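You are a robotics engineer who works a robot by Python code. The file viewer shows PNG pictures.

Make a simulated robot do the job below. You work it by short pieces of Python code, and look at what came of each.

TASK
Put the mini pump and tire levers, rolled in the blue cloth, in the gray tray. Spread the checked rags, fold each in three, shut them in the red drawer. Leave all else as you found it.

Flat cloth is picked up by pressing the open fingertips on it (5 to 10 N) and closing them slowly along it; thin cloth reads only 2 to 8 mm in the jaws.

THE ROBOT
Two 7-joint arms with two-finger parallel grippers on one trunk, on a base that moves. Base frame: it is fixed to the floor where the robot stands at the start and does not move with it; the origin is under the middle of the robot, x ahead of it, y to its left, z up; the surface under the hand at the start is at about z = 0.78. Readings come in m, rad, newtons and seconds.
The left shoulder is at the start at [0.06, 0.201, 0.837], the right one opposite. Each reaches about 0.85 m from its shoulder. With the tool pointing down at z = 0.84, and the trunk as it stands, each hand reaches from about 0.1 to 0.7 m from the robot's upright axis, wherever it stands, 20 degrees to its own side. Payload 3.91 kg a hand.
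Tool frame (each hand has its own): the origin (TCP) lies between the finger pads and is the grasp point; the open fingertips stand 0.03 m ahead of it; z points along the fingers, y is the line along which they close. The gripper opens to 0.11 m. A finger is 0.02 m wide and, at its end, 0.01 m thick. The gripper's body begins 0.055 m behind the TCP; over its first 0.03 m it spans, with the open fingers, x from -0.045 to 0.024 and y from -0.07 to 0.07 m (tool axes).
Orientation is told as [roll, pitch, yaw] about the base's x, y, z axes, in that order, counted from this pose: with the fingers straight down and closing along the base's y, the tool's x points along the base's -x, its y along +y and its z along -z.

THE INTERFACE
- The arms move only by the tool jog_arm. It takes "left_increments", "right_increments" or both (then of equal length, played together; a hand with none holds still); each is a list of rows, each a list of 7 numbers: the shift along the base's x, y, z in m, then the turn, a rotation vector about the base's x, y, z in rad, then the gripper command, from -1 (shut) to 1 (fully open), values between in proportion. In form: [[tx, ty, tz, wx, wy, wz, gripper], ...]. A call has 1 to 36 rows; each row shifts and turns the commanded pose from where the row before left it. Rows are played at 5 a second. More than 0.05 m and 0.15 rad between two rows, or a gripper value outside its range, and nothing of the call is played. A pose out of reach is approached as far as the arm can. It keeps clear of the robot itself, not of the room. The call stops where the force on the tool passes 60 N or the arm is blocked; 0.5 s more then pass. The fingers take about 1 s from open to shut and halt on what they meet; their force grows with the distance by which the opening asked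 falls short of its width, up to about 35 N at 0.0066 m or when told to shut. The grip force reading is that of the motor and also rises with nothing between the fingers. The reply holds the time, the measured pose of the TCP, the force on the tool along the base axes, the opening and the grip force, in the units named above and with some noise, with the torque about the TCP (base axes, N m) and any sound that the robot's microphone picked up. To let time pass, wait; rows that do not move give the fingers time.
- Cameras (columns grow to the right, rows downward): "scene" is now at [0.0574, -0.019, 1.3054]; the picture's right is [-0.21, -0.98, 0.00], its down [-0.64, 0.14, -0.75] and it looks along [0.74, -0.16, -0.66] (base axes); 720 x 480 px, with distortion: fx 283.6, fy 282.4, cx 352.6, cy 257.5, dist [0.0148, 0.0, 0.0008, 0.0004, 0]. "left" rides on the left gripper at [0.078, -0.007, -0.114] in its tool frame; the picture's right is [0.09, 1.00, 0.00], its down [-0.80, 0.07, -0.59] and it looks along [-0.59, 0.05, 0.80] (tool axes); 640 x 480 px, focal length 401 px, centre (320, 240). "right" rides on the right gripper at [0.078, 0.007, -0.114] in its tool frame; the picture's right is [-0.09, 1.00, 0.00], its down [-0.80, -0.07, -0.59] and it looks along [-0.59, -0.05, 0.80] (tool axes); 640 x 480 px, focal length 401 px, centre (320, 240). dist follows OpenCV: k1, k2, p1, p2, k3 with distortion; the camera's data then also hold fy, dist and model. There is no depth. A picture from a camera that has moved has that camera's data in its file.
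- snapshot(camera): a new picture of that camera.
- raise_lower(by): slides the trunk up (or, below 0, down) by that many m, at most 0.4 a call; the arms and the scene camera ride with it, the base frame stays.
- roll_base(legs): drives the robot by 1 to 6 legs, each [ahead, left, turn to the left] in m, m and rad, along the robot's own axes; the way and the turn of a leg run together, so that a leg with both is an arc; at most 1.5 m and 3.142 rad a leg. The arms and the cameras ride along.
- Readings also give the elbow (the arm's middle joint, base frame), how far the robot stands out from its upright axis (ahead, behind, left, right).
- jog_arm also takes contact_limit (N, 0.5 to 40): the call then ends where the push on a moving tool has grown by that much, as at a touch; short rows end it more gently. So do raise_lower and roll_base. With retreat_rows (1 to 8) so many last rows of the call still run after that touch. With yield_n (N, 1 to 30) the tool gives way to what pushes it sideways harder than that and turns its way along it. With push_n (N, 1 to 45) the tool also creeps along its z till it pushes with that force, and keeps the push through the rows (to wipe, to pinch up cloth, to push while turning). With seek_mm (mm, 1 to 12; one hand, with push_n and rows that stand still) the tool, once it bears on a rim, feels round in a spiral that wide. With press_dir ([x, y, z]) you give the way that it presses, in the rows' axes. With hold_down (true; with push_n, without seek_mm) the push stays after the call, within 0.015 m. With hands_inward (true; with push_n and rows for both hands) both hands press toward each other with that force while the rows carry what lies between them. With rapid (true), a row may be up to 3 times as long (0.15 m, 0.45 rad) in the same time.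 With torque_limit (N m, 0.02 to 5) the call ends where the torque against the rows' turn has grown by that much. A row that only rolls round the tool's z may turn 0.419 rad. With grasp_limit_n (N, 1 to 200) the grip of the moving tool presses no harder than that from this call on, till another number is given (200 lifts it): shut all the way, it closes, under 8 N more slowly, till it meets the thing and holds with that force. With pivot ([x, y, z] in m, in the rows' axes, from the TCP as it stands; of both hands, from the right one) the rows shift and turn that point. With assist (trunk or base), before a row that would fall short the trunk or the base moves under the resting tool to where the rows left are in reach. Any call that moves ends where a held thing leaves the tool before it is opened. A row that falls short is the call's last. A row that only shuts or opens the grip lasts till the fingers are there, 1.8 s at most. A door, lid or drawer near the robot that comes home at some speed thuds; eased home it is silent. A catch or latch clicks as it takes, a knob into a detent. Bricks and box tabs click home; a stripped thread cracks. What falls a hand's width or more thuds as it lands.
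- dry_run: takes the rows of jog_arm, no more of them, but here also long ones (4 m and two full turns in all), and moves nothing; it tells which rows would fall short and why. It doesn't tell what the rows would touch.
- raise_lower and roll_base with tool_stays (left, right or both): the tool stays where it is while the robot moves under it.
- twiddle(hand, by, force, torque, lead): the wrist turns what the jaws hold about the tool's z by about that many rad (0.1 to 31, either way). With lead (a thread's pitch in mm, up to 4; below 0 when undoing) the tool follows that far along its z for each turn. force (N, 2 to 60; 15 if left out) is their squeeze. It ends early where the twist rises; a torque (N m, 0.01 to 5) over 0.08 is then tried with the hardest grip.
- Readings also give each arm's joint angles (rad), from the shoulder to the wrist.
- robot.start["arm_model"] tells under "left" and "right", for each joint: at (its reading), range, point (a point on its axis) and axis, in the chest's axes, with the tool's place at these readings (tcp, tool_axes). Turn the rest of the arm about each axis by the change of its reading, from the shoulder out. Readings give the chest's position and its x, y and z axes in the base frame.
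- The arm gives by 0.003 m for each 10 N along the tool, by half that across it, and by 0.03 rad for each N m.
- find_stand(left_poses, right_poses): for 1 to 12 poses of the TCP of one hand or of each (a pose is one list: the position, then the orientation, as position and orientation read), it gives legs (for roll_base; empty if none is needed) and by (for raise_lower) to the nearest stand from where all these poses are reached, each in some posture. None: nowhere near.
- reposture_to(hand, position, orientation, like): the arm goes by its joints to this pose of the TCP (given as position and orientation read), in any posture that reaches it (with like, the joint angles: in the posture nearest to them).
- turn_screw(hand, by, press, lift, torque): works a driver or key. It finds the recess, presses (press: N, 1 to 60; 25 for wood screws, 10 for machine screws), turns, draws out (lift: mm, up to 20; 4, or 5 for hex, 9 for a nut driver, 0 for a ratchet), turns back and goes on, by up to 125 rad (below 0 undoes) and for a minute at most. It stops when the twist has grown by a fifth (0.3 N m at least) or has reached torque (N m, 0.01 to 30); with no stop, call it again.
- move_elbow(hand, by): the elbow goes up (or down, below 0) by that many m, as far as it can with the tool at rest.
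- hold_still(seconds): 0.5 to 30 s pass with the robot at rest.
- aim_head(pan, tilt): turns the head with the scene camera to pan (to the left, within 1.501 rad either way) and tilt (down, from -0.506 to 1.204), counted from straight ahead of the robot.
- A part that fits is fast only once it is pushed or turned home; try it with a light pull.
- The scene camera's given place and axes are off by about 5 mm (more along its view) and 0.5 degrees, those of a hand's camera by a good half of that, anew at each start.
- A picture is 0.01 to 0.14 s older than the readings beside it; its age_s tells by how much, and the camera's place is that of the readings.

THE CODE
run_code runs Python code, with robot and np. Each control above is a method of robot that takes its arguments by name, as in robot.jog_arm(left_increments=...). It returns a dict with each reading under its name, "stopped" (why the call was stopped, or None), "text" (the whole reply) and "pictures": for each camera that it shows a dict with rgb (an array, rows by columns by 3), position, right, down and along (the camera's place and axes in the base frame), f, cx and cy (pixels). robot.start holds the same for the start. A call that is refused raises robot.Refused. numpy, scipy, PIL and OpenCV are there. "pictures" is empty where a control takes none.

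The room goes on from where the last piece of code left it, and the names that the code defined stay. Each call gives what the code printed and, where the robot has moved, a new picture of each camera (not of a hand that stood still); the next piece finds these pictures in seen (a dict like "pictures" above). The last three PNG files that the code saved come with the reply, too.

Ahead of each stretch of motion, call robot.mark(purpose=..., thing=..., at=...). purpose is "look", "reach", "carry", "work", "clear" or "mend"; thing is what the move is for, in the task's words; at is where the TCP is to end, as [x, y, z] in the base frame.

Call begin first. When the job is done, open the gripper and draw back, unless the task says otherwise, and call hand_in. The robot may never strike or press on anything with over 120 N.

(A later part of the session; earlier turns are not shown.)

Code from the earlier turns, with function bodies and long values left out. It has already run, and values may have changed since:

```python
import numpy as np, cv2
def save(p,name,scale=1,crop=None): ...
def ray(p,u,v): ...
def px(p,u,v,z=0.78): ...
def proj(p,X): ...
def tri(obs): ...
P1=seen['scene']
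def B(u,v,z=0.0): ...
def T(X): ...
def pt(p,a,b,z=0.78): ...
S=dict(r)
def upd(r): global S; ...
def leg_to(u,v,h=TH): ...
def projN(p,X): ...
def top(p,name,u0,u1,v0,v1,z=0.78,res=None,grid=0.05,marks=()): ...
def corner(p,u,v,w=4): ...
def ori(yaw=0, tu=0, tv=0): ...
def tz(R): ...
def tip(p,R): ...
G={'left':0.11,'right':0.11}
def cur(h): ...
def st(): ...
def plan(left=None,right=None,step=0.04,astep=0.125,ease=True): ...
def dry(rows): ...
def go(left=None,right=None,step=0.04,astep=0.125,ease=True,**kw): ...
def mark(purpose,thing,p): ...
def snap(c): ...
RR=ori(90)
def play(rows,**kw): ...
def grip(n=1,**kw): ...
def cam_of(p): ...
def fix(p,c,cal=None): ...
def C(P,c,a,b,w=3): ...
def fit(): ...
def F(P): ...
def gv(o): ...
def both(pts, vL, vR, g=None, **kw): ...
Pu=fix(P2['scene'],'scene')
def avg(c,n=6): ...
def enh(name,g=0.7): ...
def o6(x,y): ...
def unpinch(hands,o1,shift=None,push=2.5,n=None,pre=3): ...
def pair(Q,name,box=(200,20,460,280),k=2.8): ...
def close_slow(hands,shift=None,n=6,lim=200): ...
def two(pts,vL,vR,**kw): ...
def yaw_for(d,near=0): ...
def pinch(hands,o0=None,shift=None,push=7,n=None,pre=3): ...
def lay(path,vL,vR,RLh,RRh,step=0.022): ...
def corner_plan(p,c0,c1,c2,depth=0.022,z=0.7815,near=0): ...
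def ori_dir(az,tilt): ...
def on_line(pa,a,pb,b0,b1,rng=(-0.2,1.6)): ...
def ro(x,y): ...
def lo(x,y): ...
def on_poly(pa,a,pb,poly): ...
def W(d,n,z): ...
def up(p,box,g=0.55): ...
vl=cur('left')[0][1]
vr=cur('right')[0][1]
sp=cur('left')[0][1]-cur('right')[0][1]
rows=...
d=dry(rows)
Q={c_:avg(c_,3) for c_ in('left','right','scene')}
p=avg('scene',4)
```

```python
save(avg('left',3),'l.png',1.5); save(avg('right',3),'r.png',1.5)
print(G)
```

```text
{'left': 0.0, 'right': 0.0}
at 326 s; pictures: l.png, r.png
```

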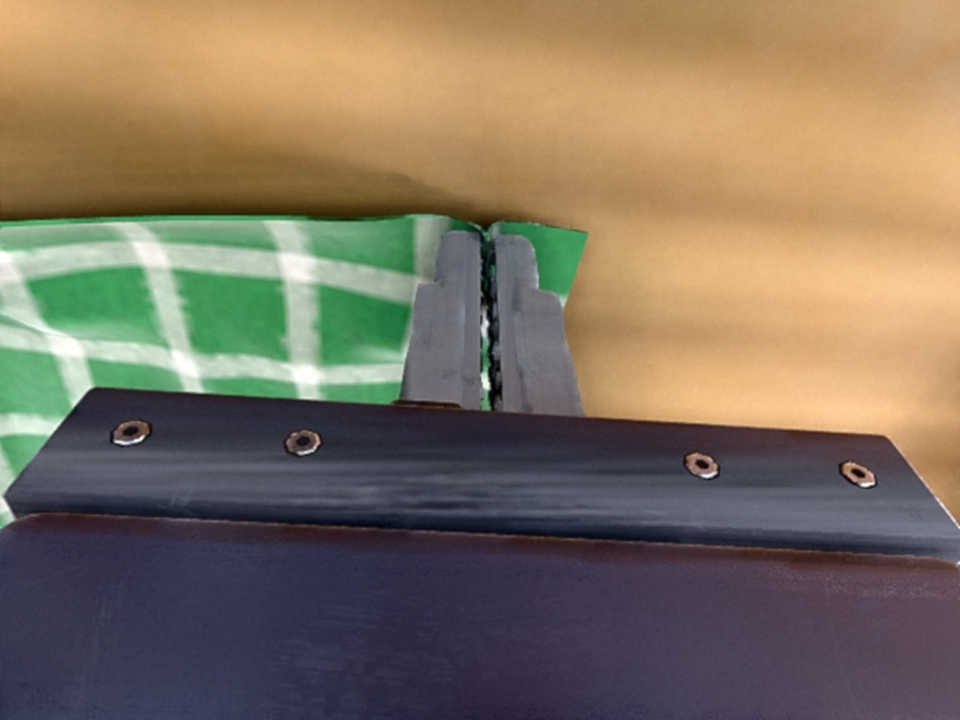

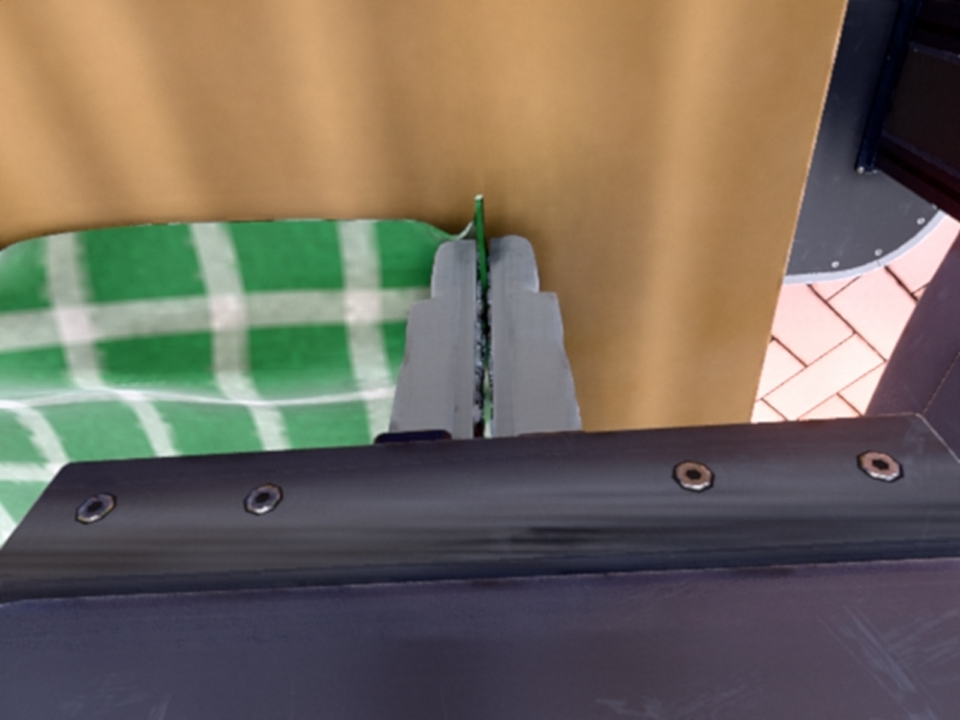

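```python
mark('clear','green checked rag',(0.33,0.96,0.90))
RLc=cur('left')[1];RRc=cur('right')[1]
go(left=[((0.328,0.936,0.8118),ori(0),0.0),((0.326,0.958,0.8118),ori(0),0.046),((0.326,0.965,0.83),ori(0),0.046),((0.33,0.99,0.90),ori(0),0.046)],
   right=[((0.328,0.712,0.816),RR,0.0),((0.322,0.712,0.8135),RR,0.024),((0.292,0.712,0.816),RR,0.024),((0.30,0.68,0.90),RR,0.03)],step=[0.008,0.008,0.012,0.03])
st()
p=avg('scene',4)
top(p,'t.png',0.2,0.8,0.55,1.4)
save(avg('left',3),'l.png',1.3); save(avg('right',3),'r.png',1.3)
```

```text
left tcp [0.3291 0.9901 0.9005] tip [0.329  0.99   0.8705] rpy [-0.1  0.1  0.3] open 0.0462 ff 0.0 F [0.1 0.1 0. ] q [-0.578, 0.253, -0.312, 2.313, -0.394, 0.724, 0.588]
right tcp [0.2999 0.6802 0.9008] tip [0.2998 0.6803 0.8708] rpy [ 0.2 -0.3 90.1] open 0.0304 ff 0.0 F [-0.3  0.   0.6] q [-0.314, 0.175, 0.019, 2.403, -0.496, 0.744, -0.841]
base [0.0301 0.8363] 0.008 t 329.3 stopped None chest z 1.0163
at 329 s; pictures: scene, right, left, t.png, l.png, r.png
```

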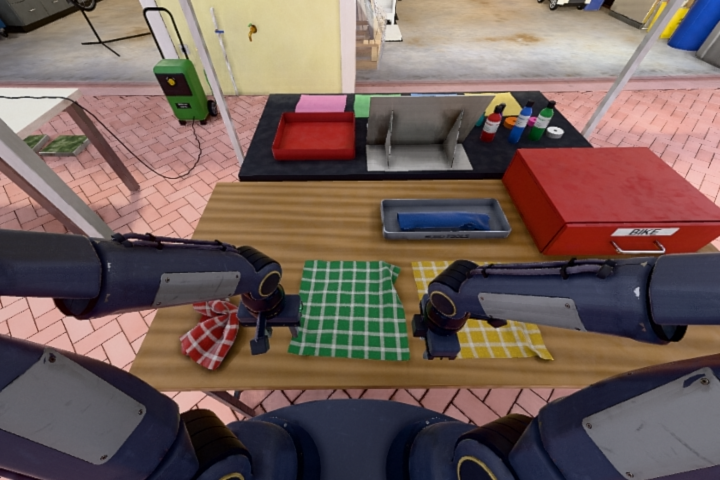

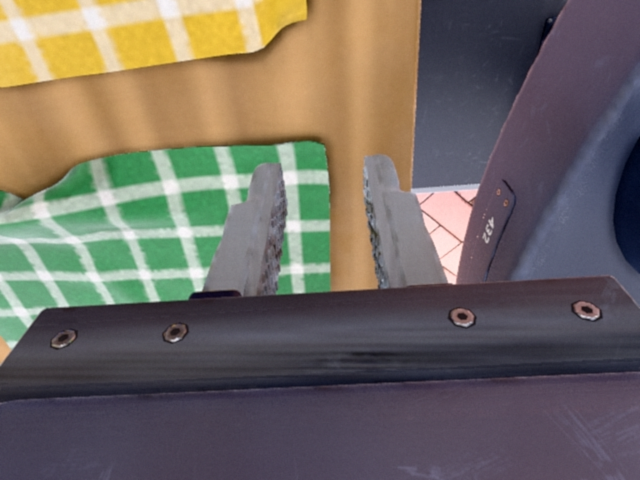

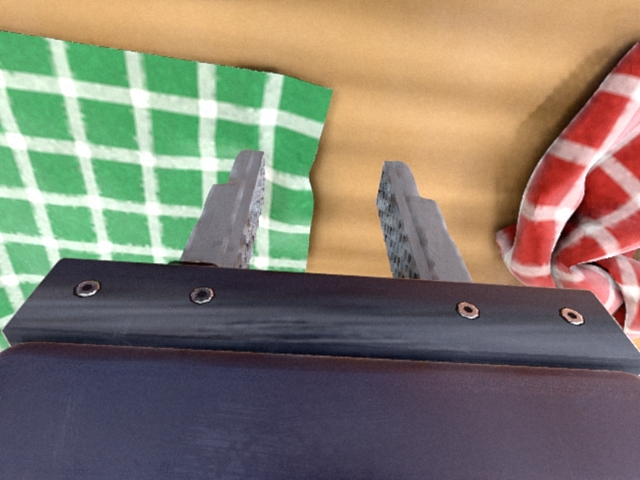

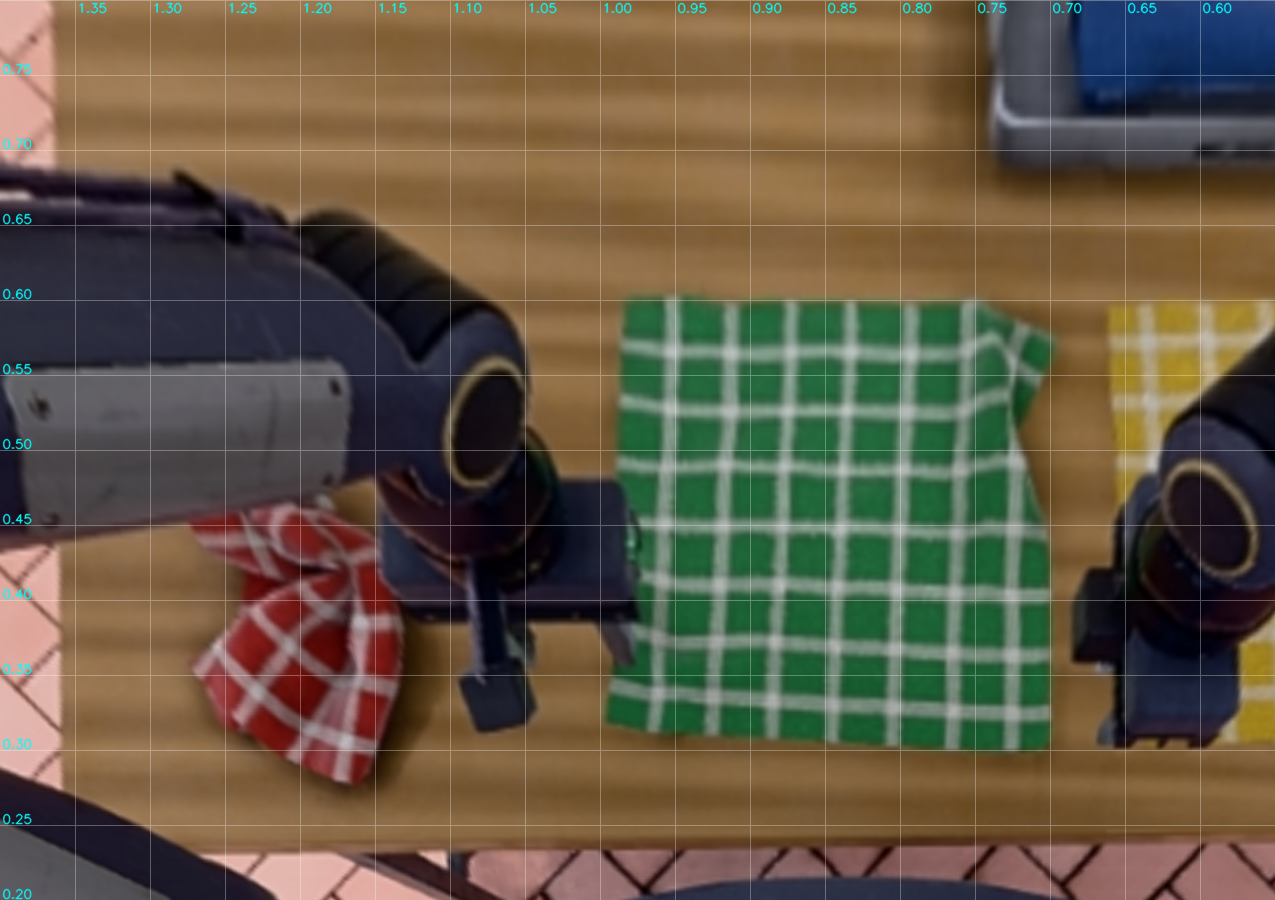

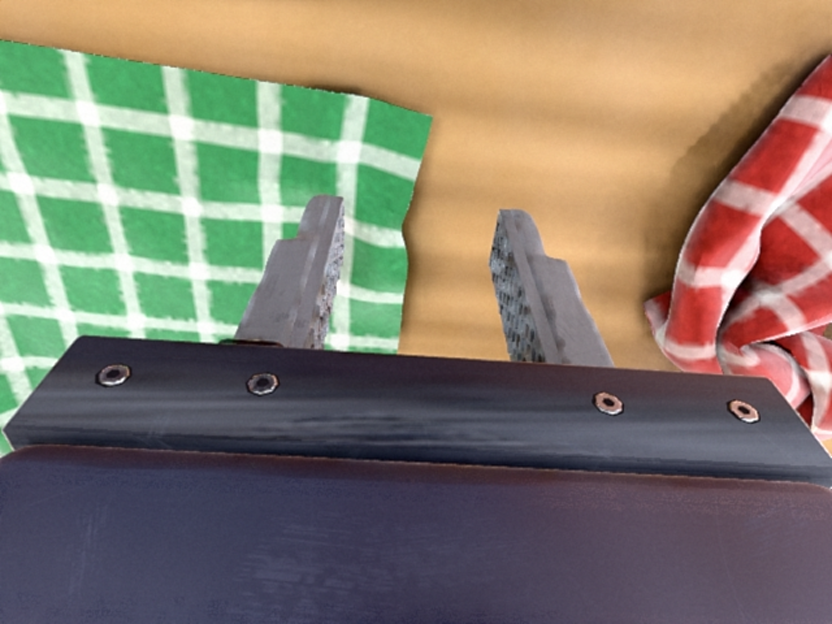

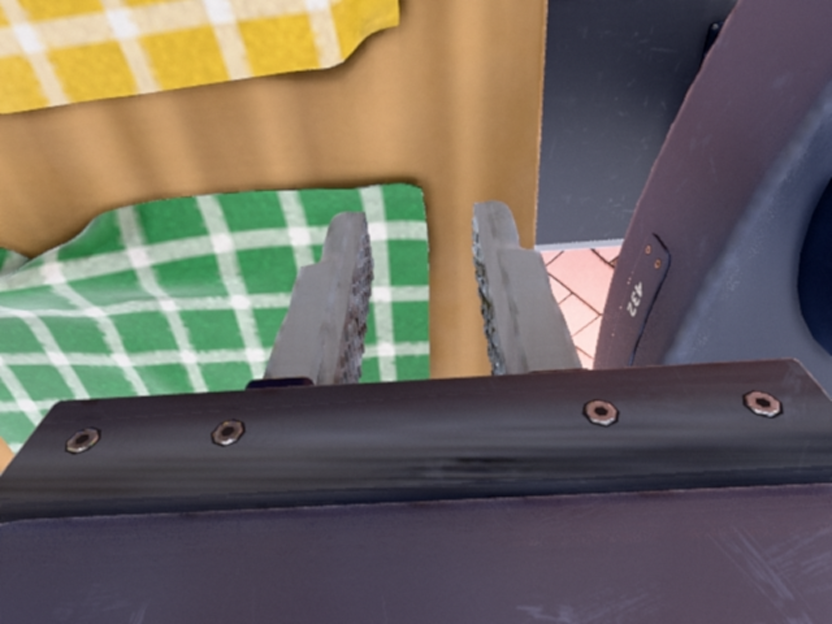

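```python
save(p,'s.png',3,crop=(0,60,360,480))
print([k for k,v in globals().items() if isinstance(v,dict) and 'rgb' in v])
print(S['text'][:1500])
```

```text
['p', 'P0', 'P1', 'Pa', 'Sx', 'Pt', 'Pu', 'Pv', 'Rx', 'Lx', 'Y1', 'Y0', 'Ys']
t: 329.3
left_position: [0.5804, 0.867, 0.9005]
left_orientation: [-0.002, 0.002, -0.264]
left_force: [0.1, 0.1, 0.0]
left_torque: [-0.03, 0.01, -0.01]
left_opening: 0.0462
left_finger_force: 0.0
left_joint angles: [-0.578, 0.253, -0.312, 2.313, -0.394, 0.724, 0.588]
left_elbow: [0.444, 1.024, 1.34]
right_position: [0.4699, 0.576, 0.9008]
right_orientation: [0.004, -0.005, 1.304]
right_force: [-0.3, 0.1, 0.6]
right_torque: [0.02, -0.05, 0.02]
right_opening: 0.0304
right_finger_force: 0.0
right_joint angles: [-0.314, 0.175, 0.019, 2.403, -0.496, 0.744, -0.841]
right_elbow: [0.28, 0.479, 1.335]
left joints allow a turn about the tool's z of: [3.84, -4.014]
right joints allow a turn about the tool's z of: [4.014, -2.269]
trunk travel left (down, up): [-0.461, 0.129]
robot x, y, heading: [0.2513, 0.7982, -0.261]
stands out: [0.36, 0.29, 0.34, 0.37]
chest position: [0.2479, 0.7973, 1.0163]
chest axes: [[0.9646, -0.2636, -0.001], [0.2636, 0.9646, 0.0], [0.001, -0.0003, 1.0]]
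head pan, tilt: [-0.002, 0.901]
at 329 s; pictures: s.png
```

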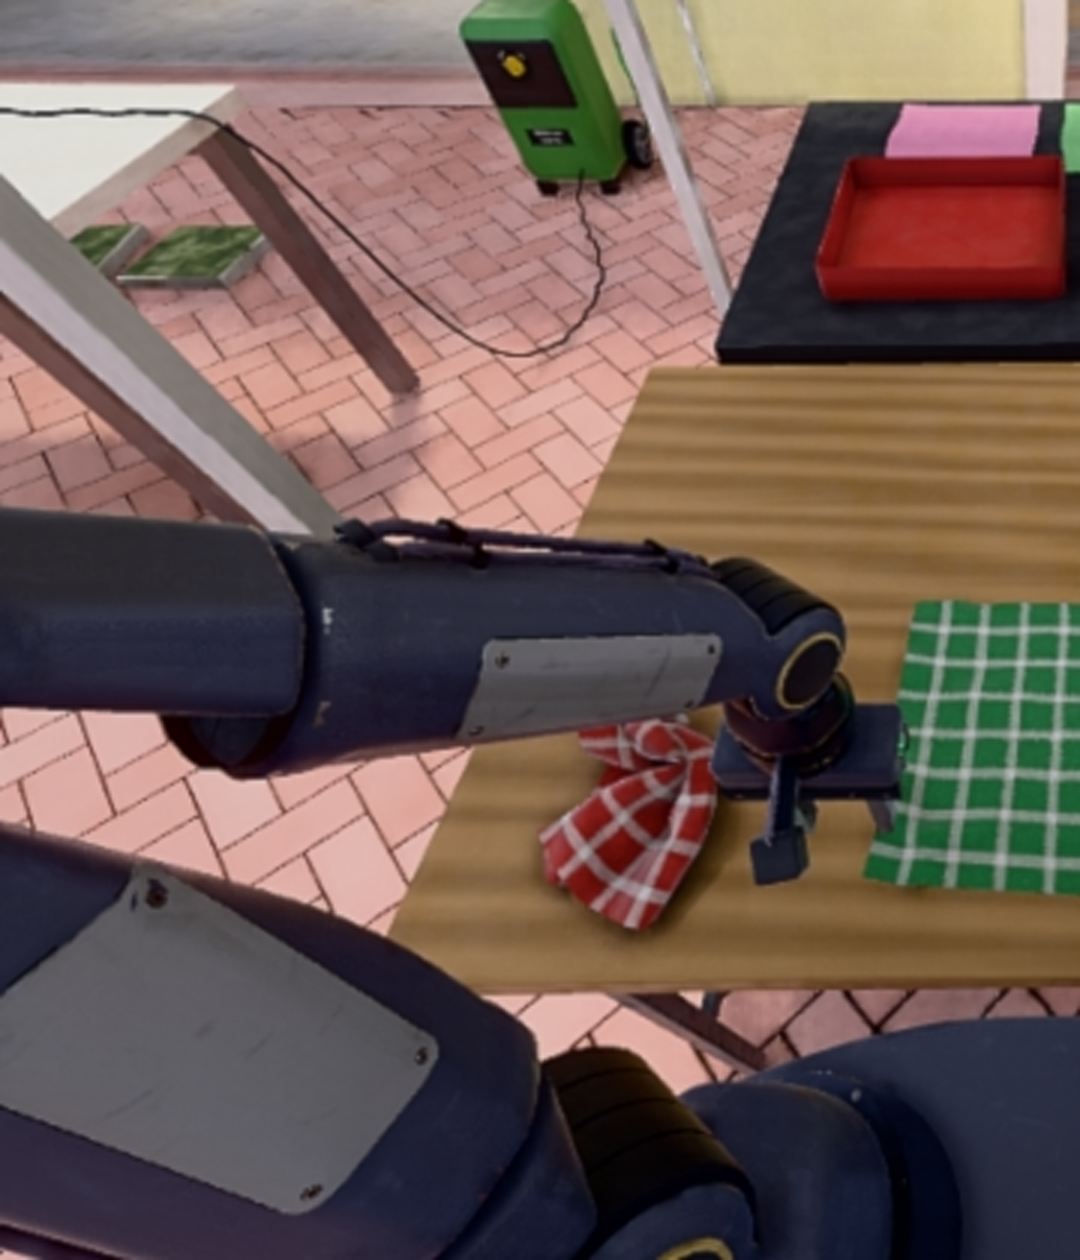

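```python
from PIL import Image
ims=[]
for k in ['P0','P1','Pa','Sx','Pt','Pu','Pv','Y1','Y0','Ys']:
    q=globals()[k]; print(k,q['rgb'].shape,np.round(T(q['position']),3),np.round(q['along'],2))
for xy in [(0,(60+175/3)),(110,60+530/3),(0,60+290/3),(90,60+530/3)]:
    print(xy,[np.round(pt(p,xy[0],xy[1],z),3) for z in (0.0,0.5,0.9)])
sel=[globals()[k] for k in ['P0','P1','Pa','Sx','Pt','Pu','Pv','Y1','Y0','Ys'] if globals()[k]['rgb'].shape[1]==720]
W_=np.concatenate([np.concatenate([q['rgb'] for q in sel[i:i+2]]+([np.zeros_like(sel[0]['rgb'])] if len(sel[i:i+2])<2 else []),1) for i in range(0,len(sel),2)],0)
Image.fromarray(W_.astype('uint8')).save('m.png')
```

```text
P0 (480, 720, 3) [ 0.06  -0.003  1.305] [ 0.74 -0.16 -0.66]
P1 (480, 720, 3) [0.03  0.058 1.305] [ 0.62  0.42 -0.66]
Pa (480, 640, 3) [0.39  0.848 1.07 ] [0.73 0.64 0.25]
Sx (480, 720, 3) [0.081 0.702 1.468] [ 0.59 -0.16 -0.79]
Pt (480, 720, 3) [0.032 0.639 1.468] [ 0.59 -0.16 -0.79]
Pu (480, 720, 3) [0.033 0.924 1.468] [ 0.59 -0.16 -0.79]
Pv (480, 720, 3) [ 0.061 -0.003  1.303] [ 0.73 -0.16 -0.66]
Y1 (480, 640, 3) [0.495 0.933 1.087] [ 0.45 -0.39 -0.8 ]
Y0 (480, 640, 3) [0.492 0.944 1.017] [-0.11 -0.59 -0.8 ]
Ys (480, 720, 3) [0.081 0.703 1.468] [ 0.59 -0.16 -0.79]
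(0, 118.33333333333334) [array([3.051, 4.497, 0.   ]), array([2.037, 3.249, 0.5  ]), array([1.226, 2.251, 0.9  ])]
(110, 236.66666666666666) [array([1.401, 2.52 , 0.   ]), array([0.95 , 1.946, 0.5  ]), array([0.588, 1.487, 0.9  ])]
(0, 156.66666666666669) [array([2.358, 3.979, 0.   ]), array([1.581, 2.908, 0.5  ]), array([0.959, 2.051, 0.9  ])]
(90, 236.66666666666666) [array([1.401, 2.656, 0.   ]), array([0.95 , 2.036, 0.5  ]), array([0.588, 1.539, 0.9  ])]
at 329 s; pictures: m.png
```

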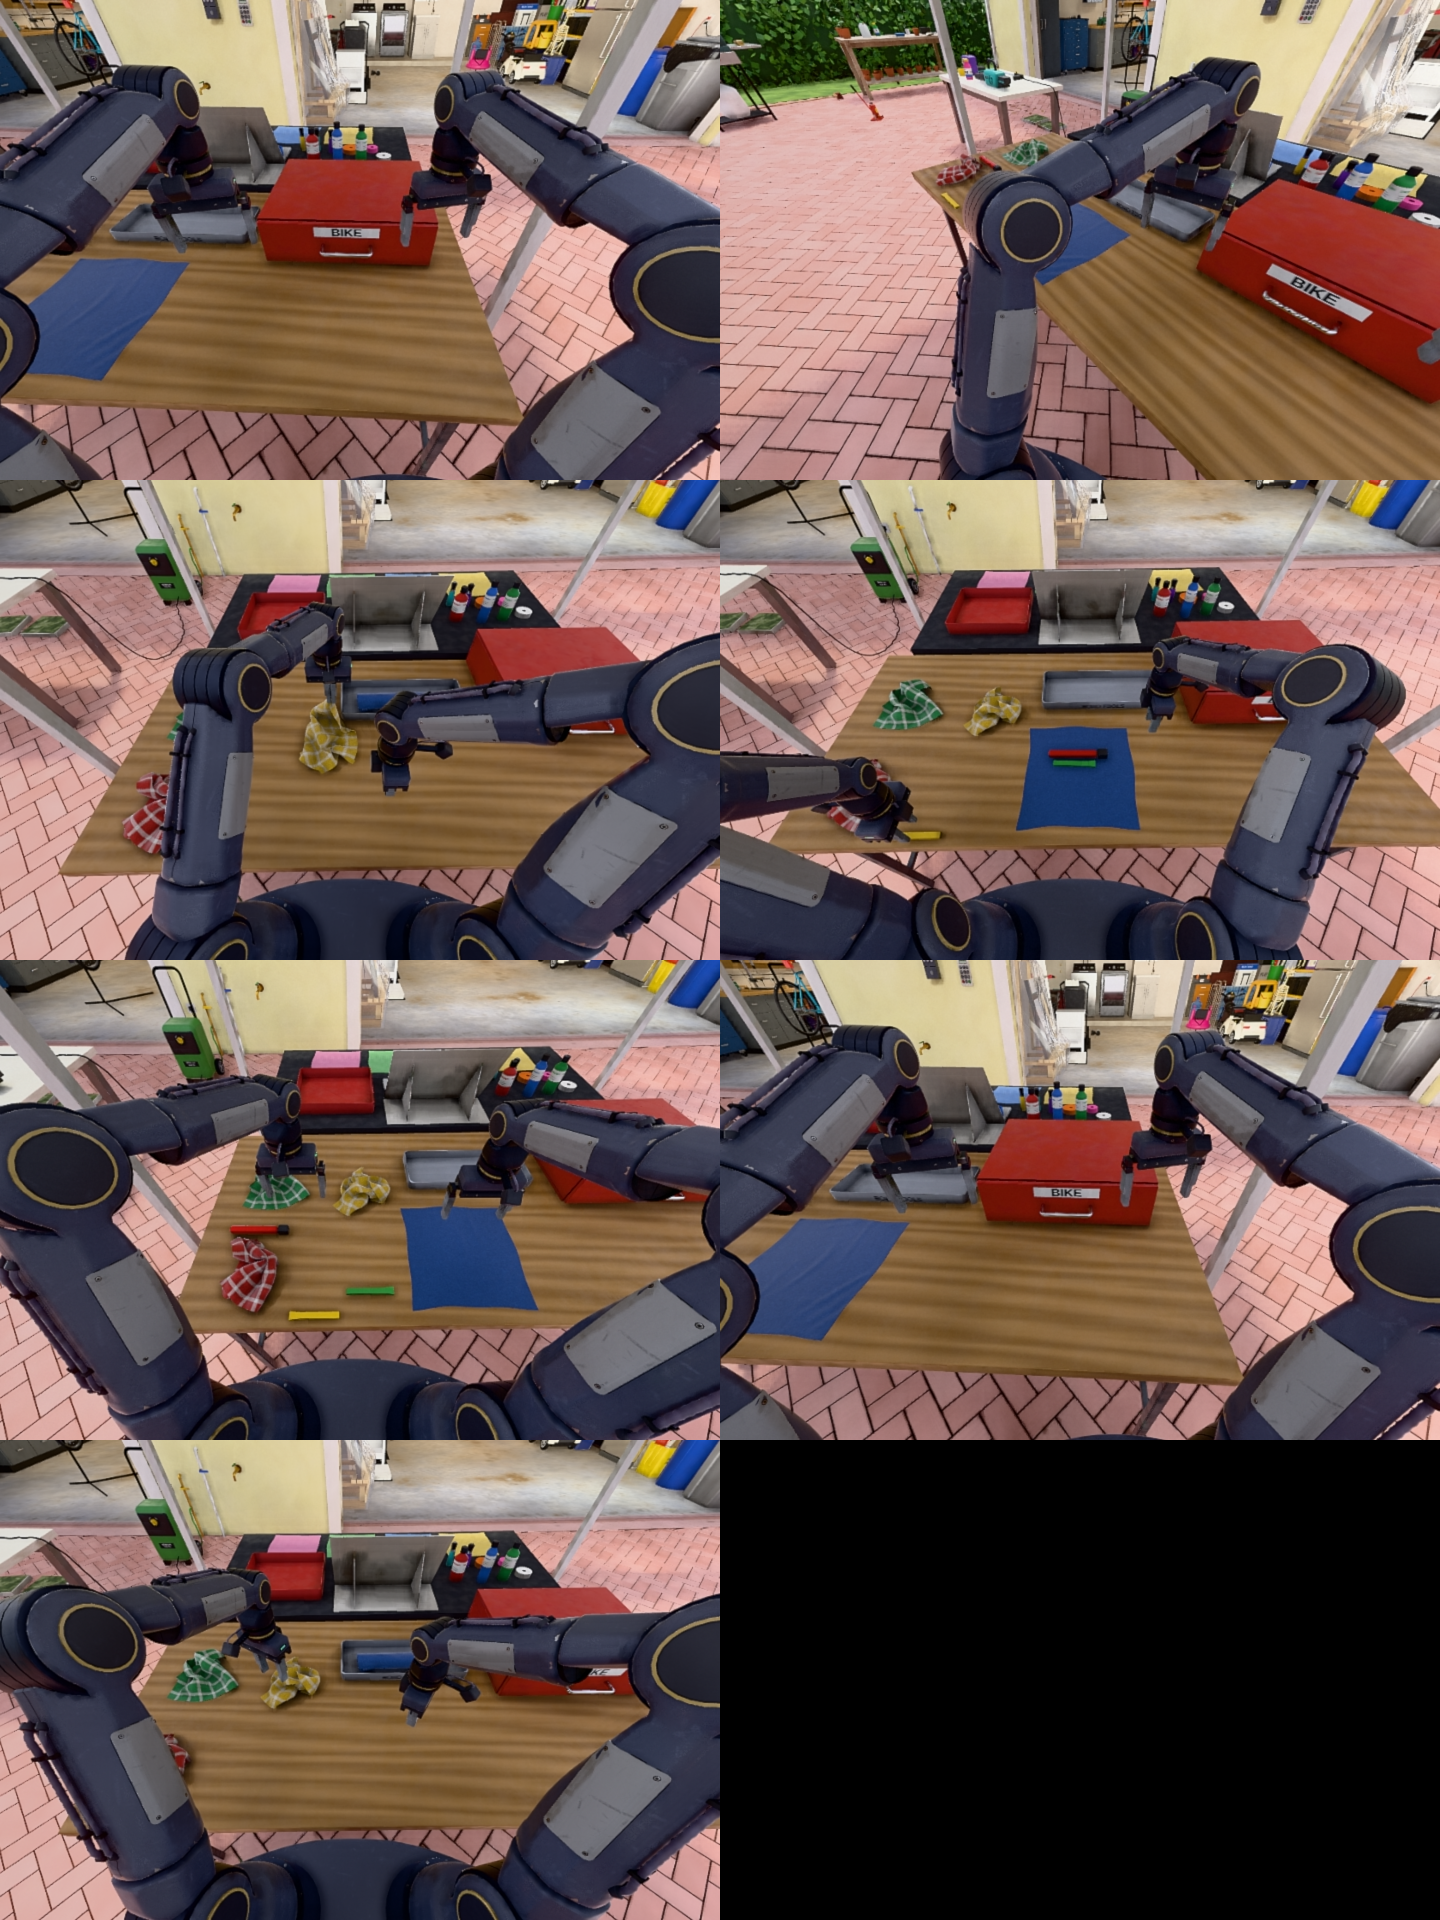

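```python
def az(q,x,y):
    c=T(q['position']); X=pt(q,x,y,0.0 if True else 1); d=(X-c)[:2]; return c[:2],d/np.linalg.norm(d)
c1,d1=az(P1,240,125); c2,d2=az(p,100,236.7); c3,d3=az(Pu,60,1085-960)
for (a1,e1),(a2,e2) in [((c1,d1),(c2,d2)),((c1,d1),(c3,d3))]:
    t=np.linalg.solve(np.c_[e1,-e2],a2-a1); print(a1+t[0]*e1)
top(Pu,'t.png',0.22,0.58,1.05,1.38,z=0.79)
top(p,'t2.png',0.22,0.58,1.05,1.38,z=0.79)
```

```text
[0.5209 1.4239]
[0.5218 1.4264]
at 329 s; pictures: t.png, t2.png
```

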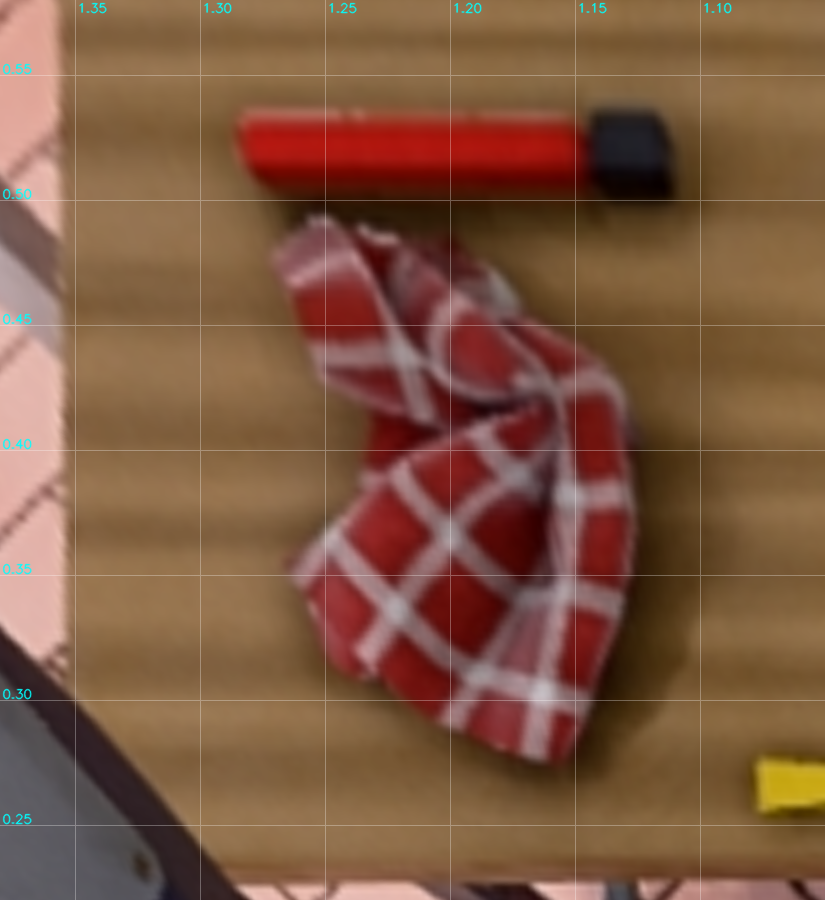

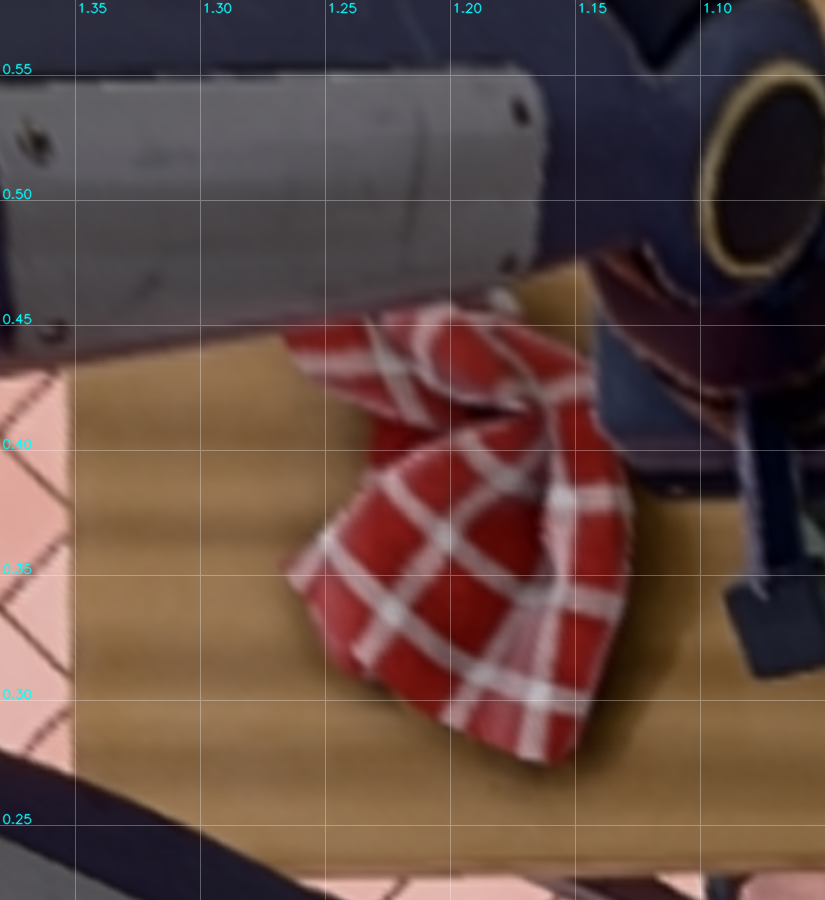

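```python
mark('reach','red checked rag',(0.33,1.19,0.90))
upd(robot.roll_base(legs=[leg_to(0.025,1.03)]))
st()
p=avg('scene',4); L0=avg('left',4)
top(p,'t.png',0.22,0.58,1.0,1.38,z=0.79)
save(L0,'l.png',2)
```

```text
left tcp [0.3265 1.1839 0.9001] tip [0.3265 1.1838 0.8701] rpy [-0.1  0.1 -0.1] open 0.0462 ff 0.1 F [ 0.1  0.3 -0.1] q [-0.578, 0.255, -0.312, 2.313, -0.394, 0.723, 0.59]
right tcp [0.2957 0.8745 0.9002] tip [0.2956 0.8746 0.8702] rpy [ 0.2 -0.2 89.8] open 0.0304 ff 0.0 F [-0.1  0.5  0.7] q [-0.314, 0.18, 0.017, 2.403, -0.497, 0.742, -0.838]
base [0.0238 1.03  ] -0.001 t 331.2 stopped None chest z 1.0163
at 331 s; pictures: scene, right, left, t.png, l.png
```

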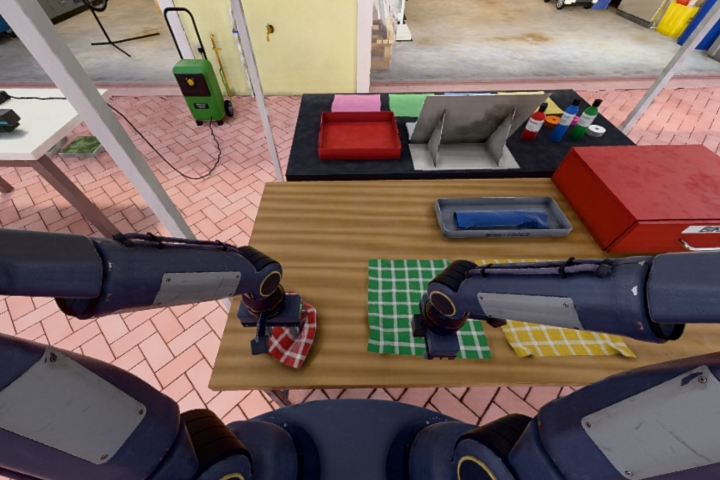

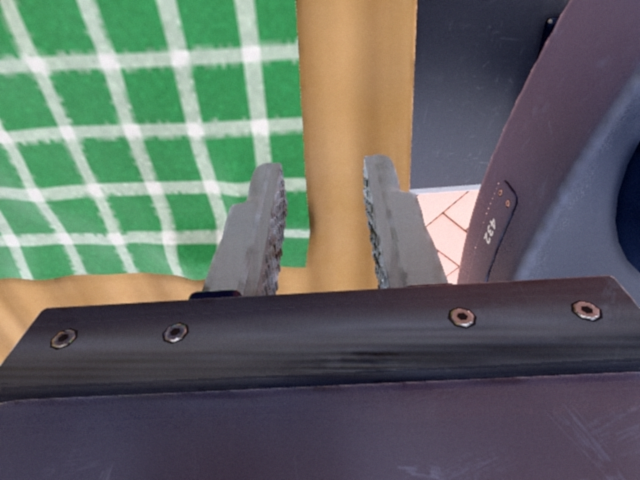

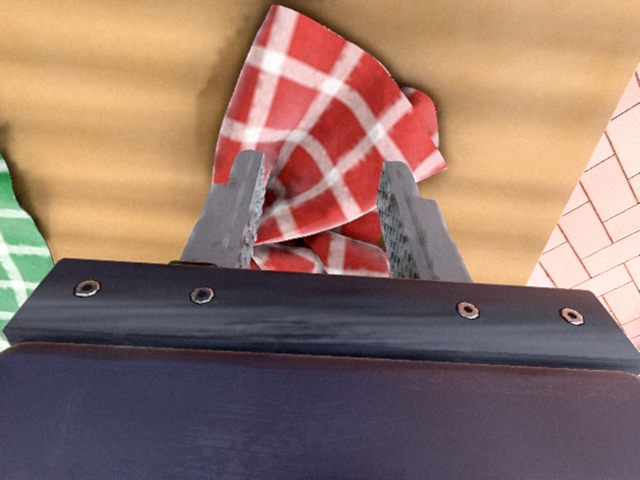

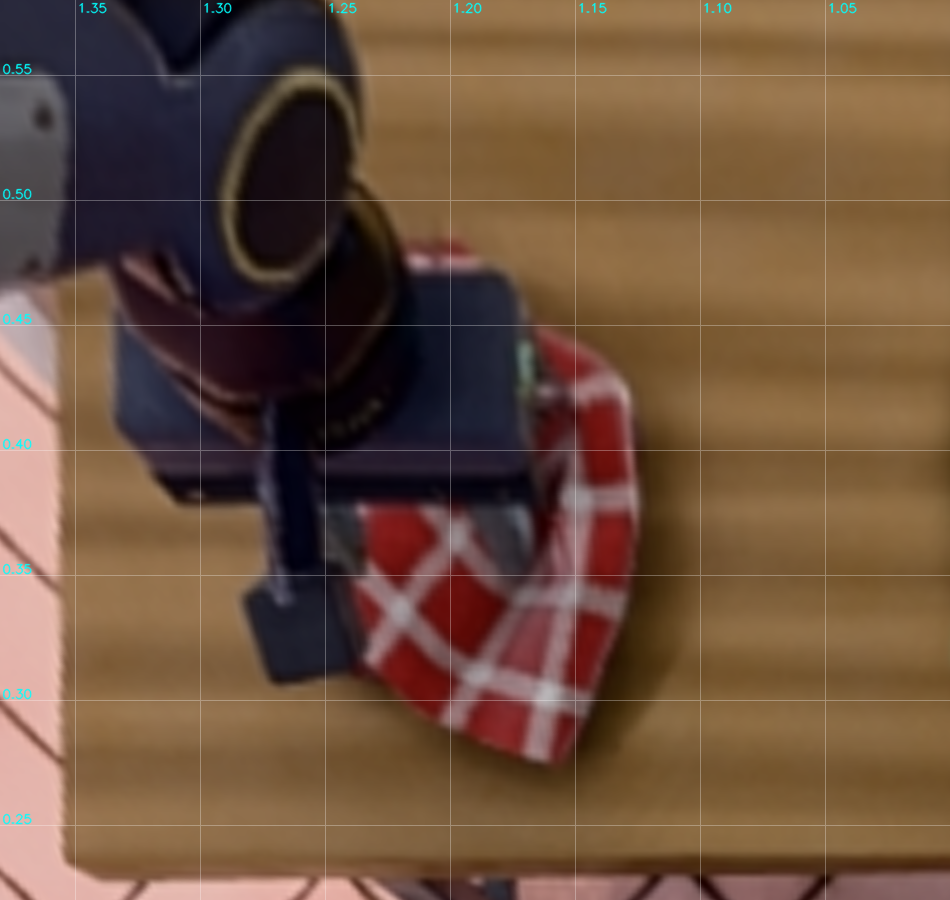

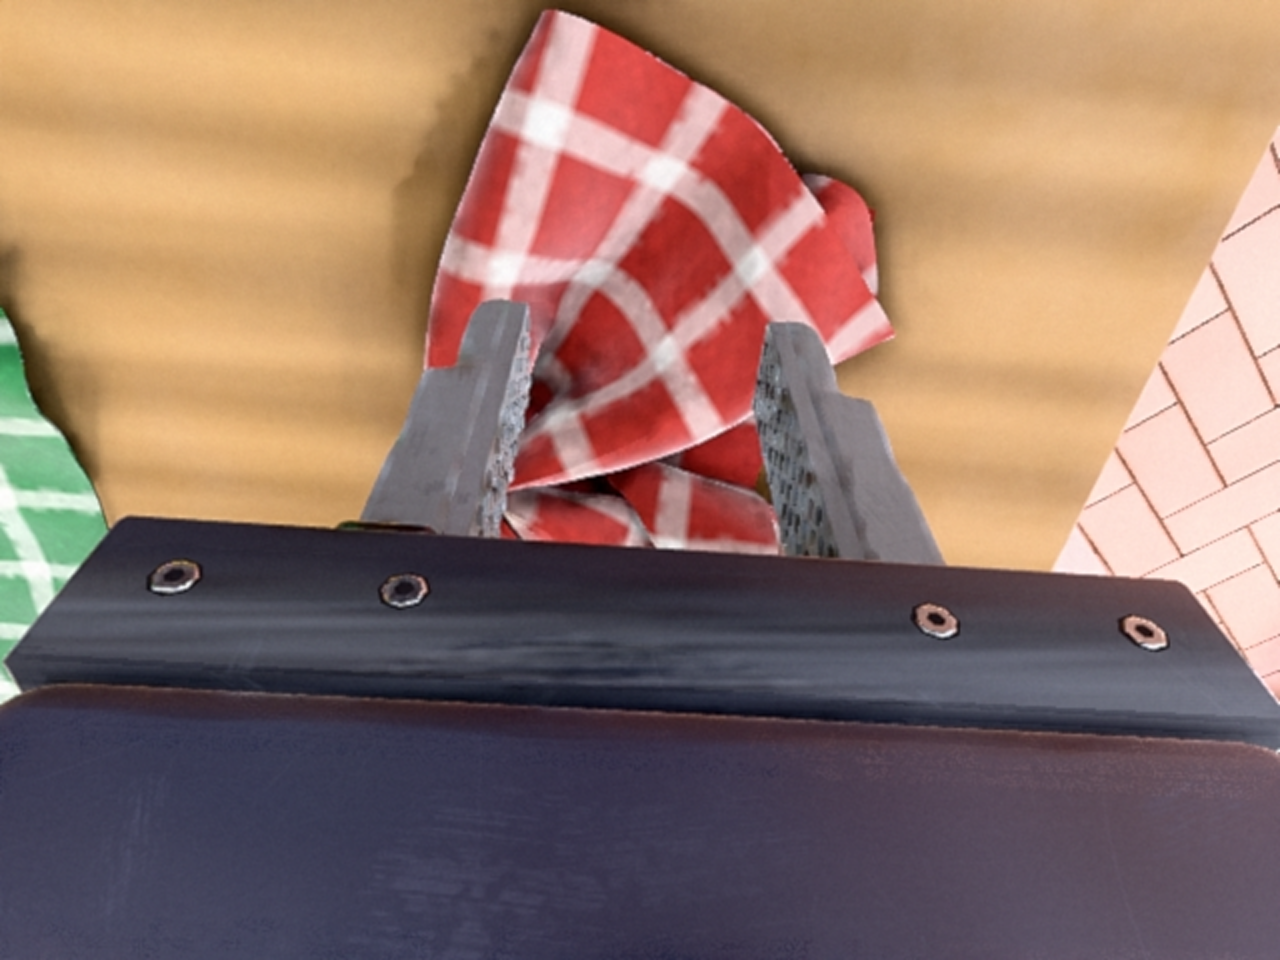

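```python
mark('reach','red checked rag',(0.45,1.23,0.90))
go(left=[((0.45,1.225,0.905),ori(0),0.046)],step=0.035)
st()
L1=avg('left',4)
save(L1,'l.png',2)
top(L1,'t.png',0.36,0.56,1.1,1.32,z=0.79,grid=0.02)
```

```text
left tcp [0.4497 1.2248 0.9047] tip [0.4496 1.2247 0.8747] rpy [-0.1  0.2 -0.1] open 0.0462 ff 0.1 F [-0.   0.1 -0.5] q [-0.344, 0.461, -0.305, 1.904, -0.288, 0.845, 0.267]
right tcp [0.2954 0.8744 0.9002] tip [0.2954 0.8745 0.8702] rpy [ 0.1 -0.3 89.8] open 0.0304 ff 0.2 F [-0.2  0.3  0.7] q [-0.316, 0.178, 0.017, 2.405, -0.497, 0.742, -0.838]
base [0.0238 1.0301] -0.001 t 332.6 stopped None chest z 1.0163
at 333 s; pictures: scene, left, l.png, t.png
```

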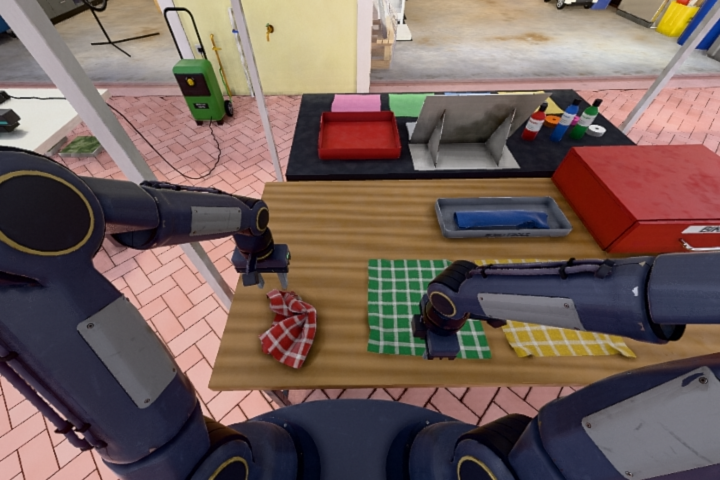

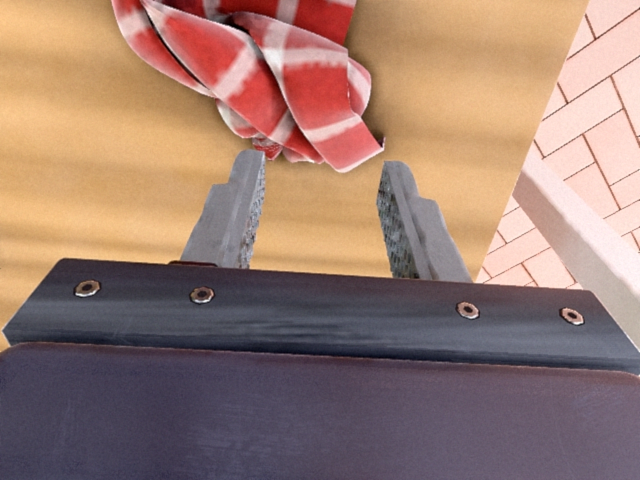

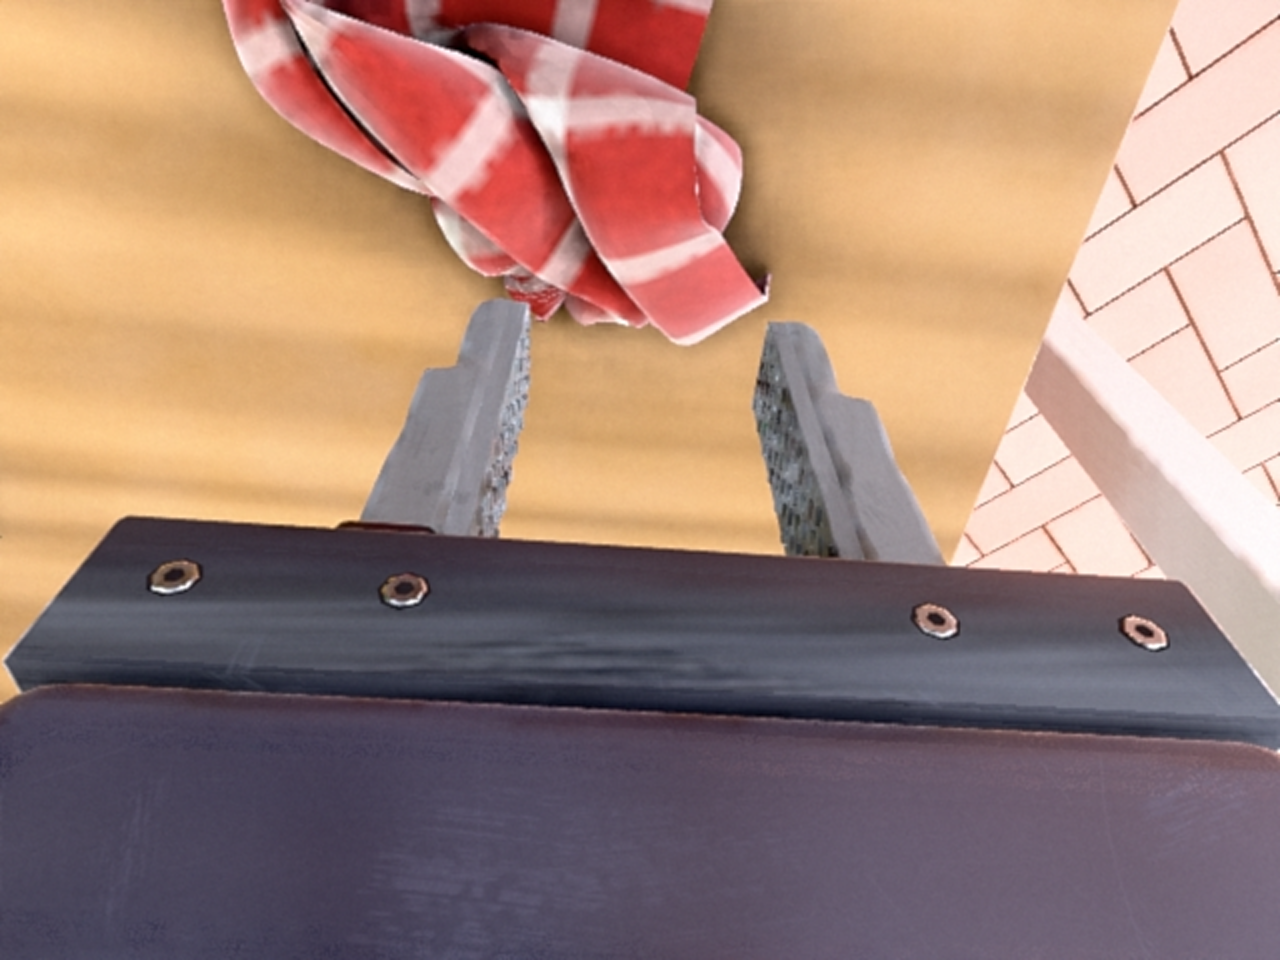

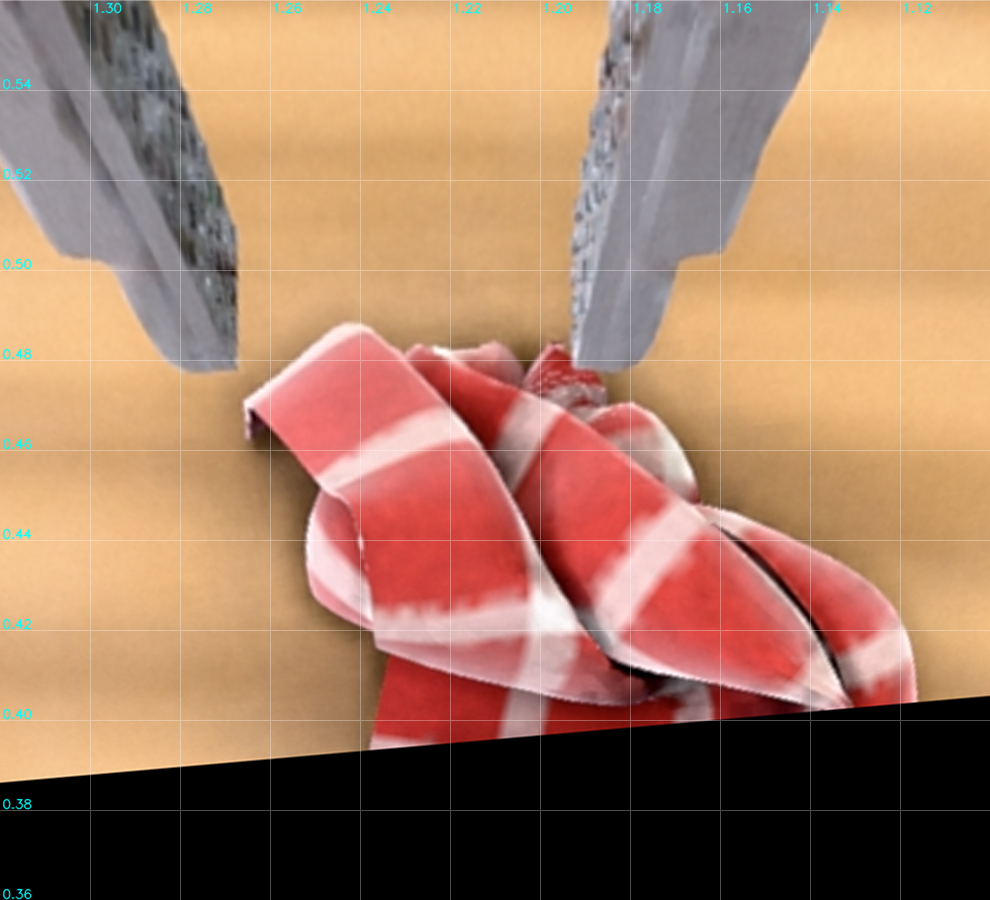

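```python
p=avg('scene',6)
save(p,'s.png',10,crop=(250,275,330,375))
save(L1,'l.png',5,crop=(200,0,420,190))
for z in (0.785,0.795,0.805,0.815):
    X=pt(L1,382,149,z); X2=pt(L1,342,171,z); X3=pt(L1,361,116,z); print(z,np.round(X,3),np.round(X2,3),np.round(X3,3),[np.round(px(p,x),1) for x in (X,X2,X3)])
```

```text
Traceback (most recent call last):
  File "code97", line 5, in <module>
    X=pt(L1,382,149,z); X2=pt(L1,342,171,z); X3=pt(L1,361,116,z); print(z,np.round(X,3),np.round(X2,3),np.round(X3,3),[np.round(px(p,x),1) for x in (X,X2,X3)])
                                                                                                                                ~~^^^^^
TypeError: px() missing 1 required positional argument: 'v'
at 333 s; pictures: s.png, l.png
```

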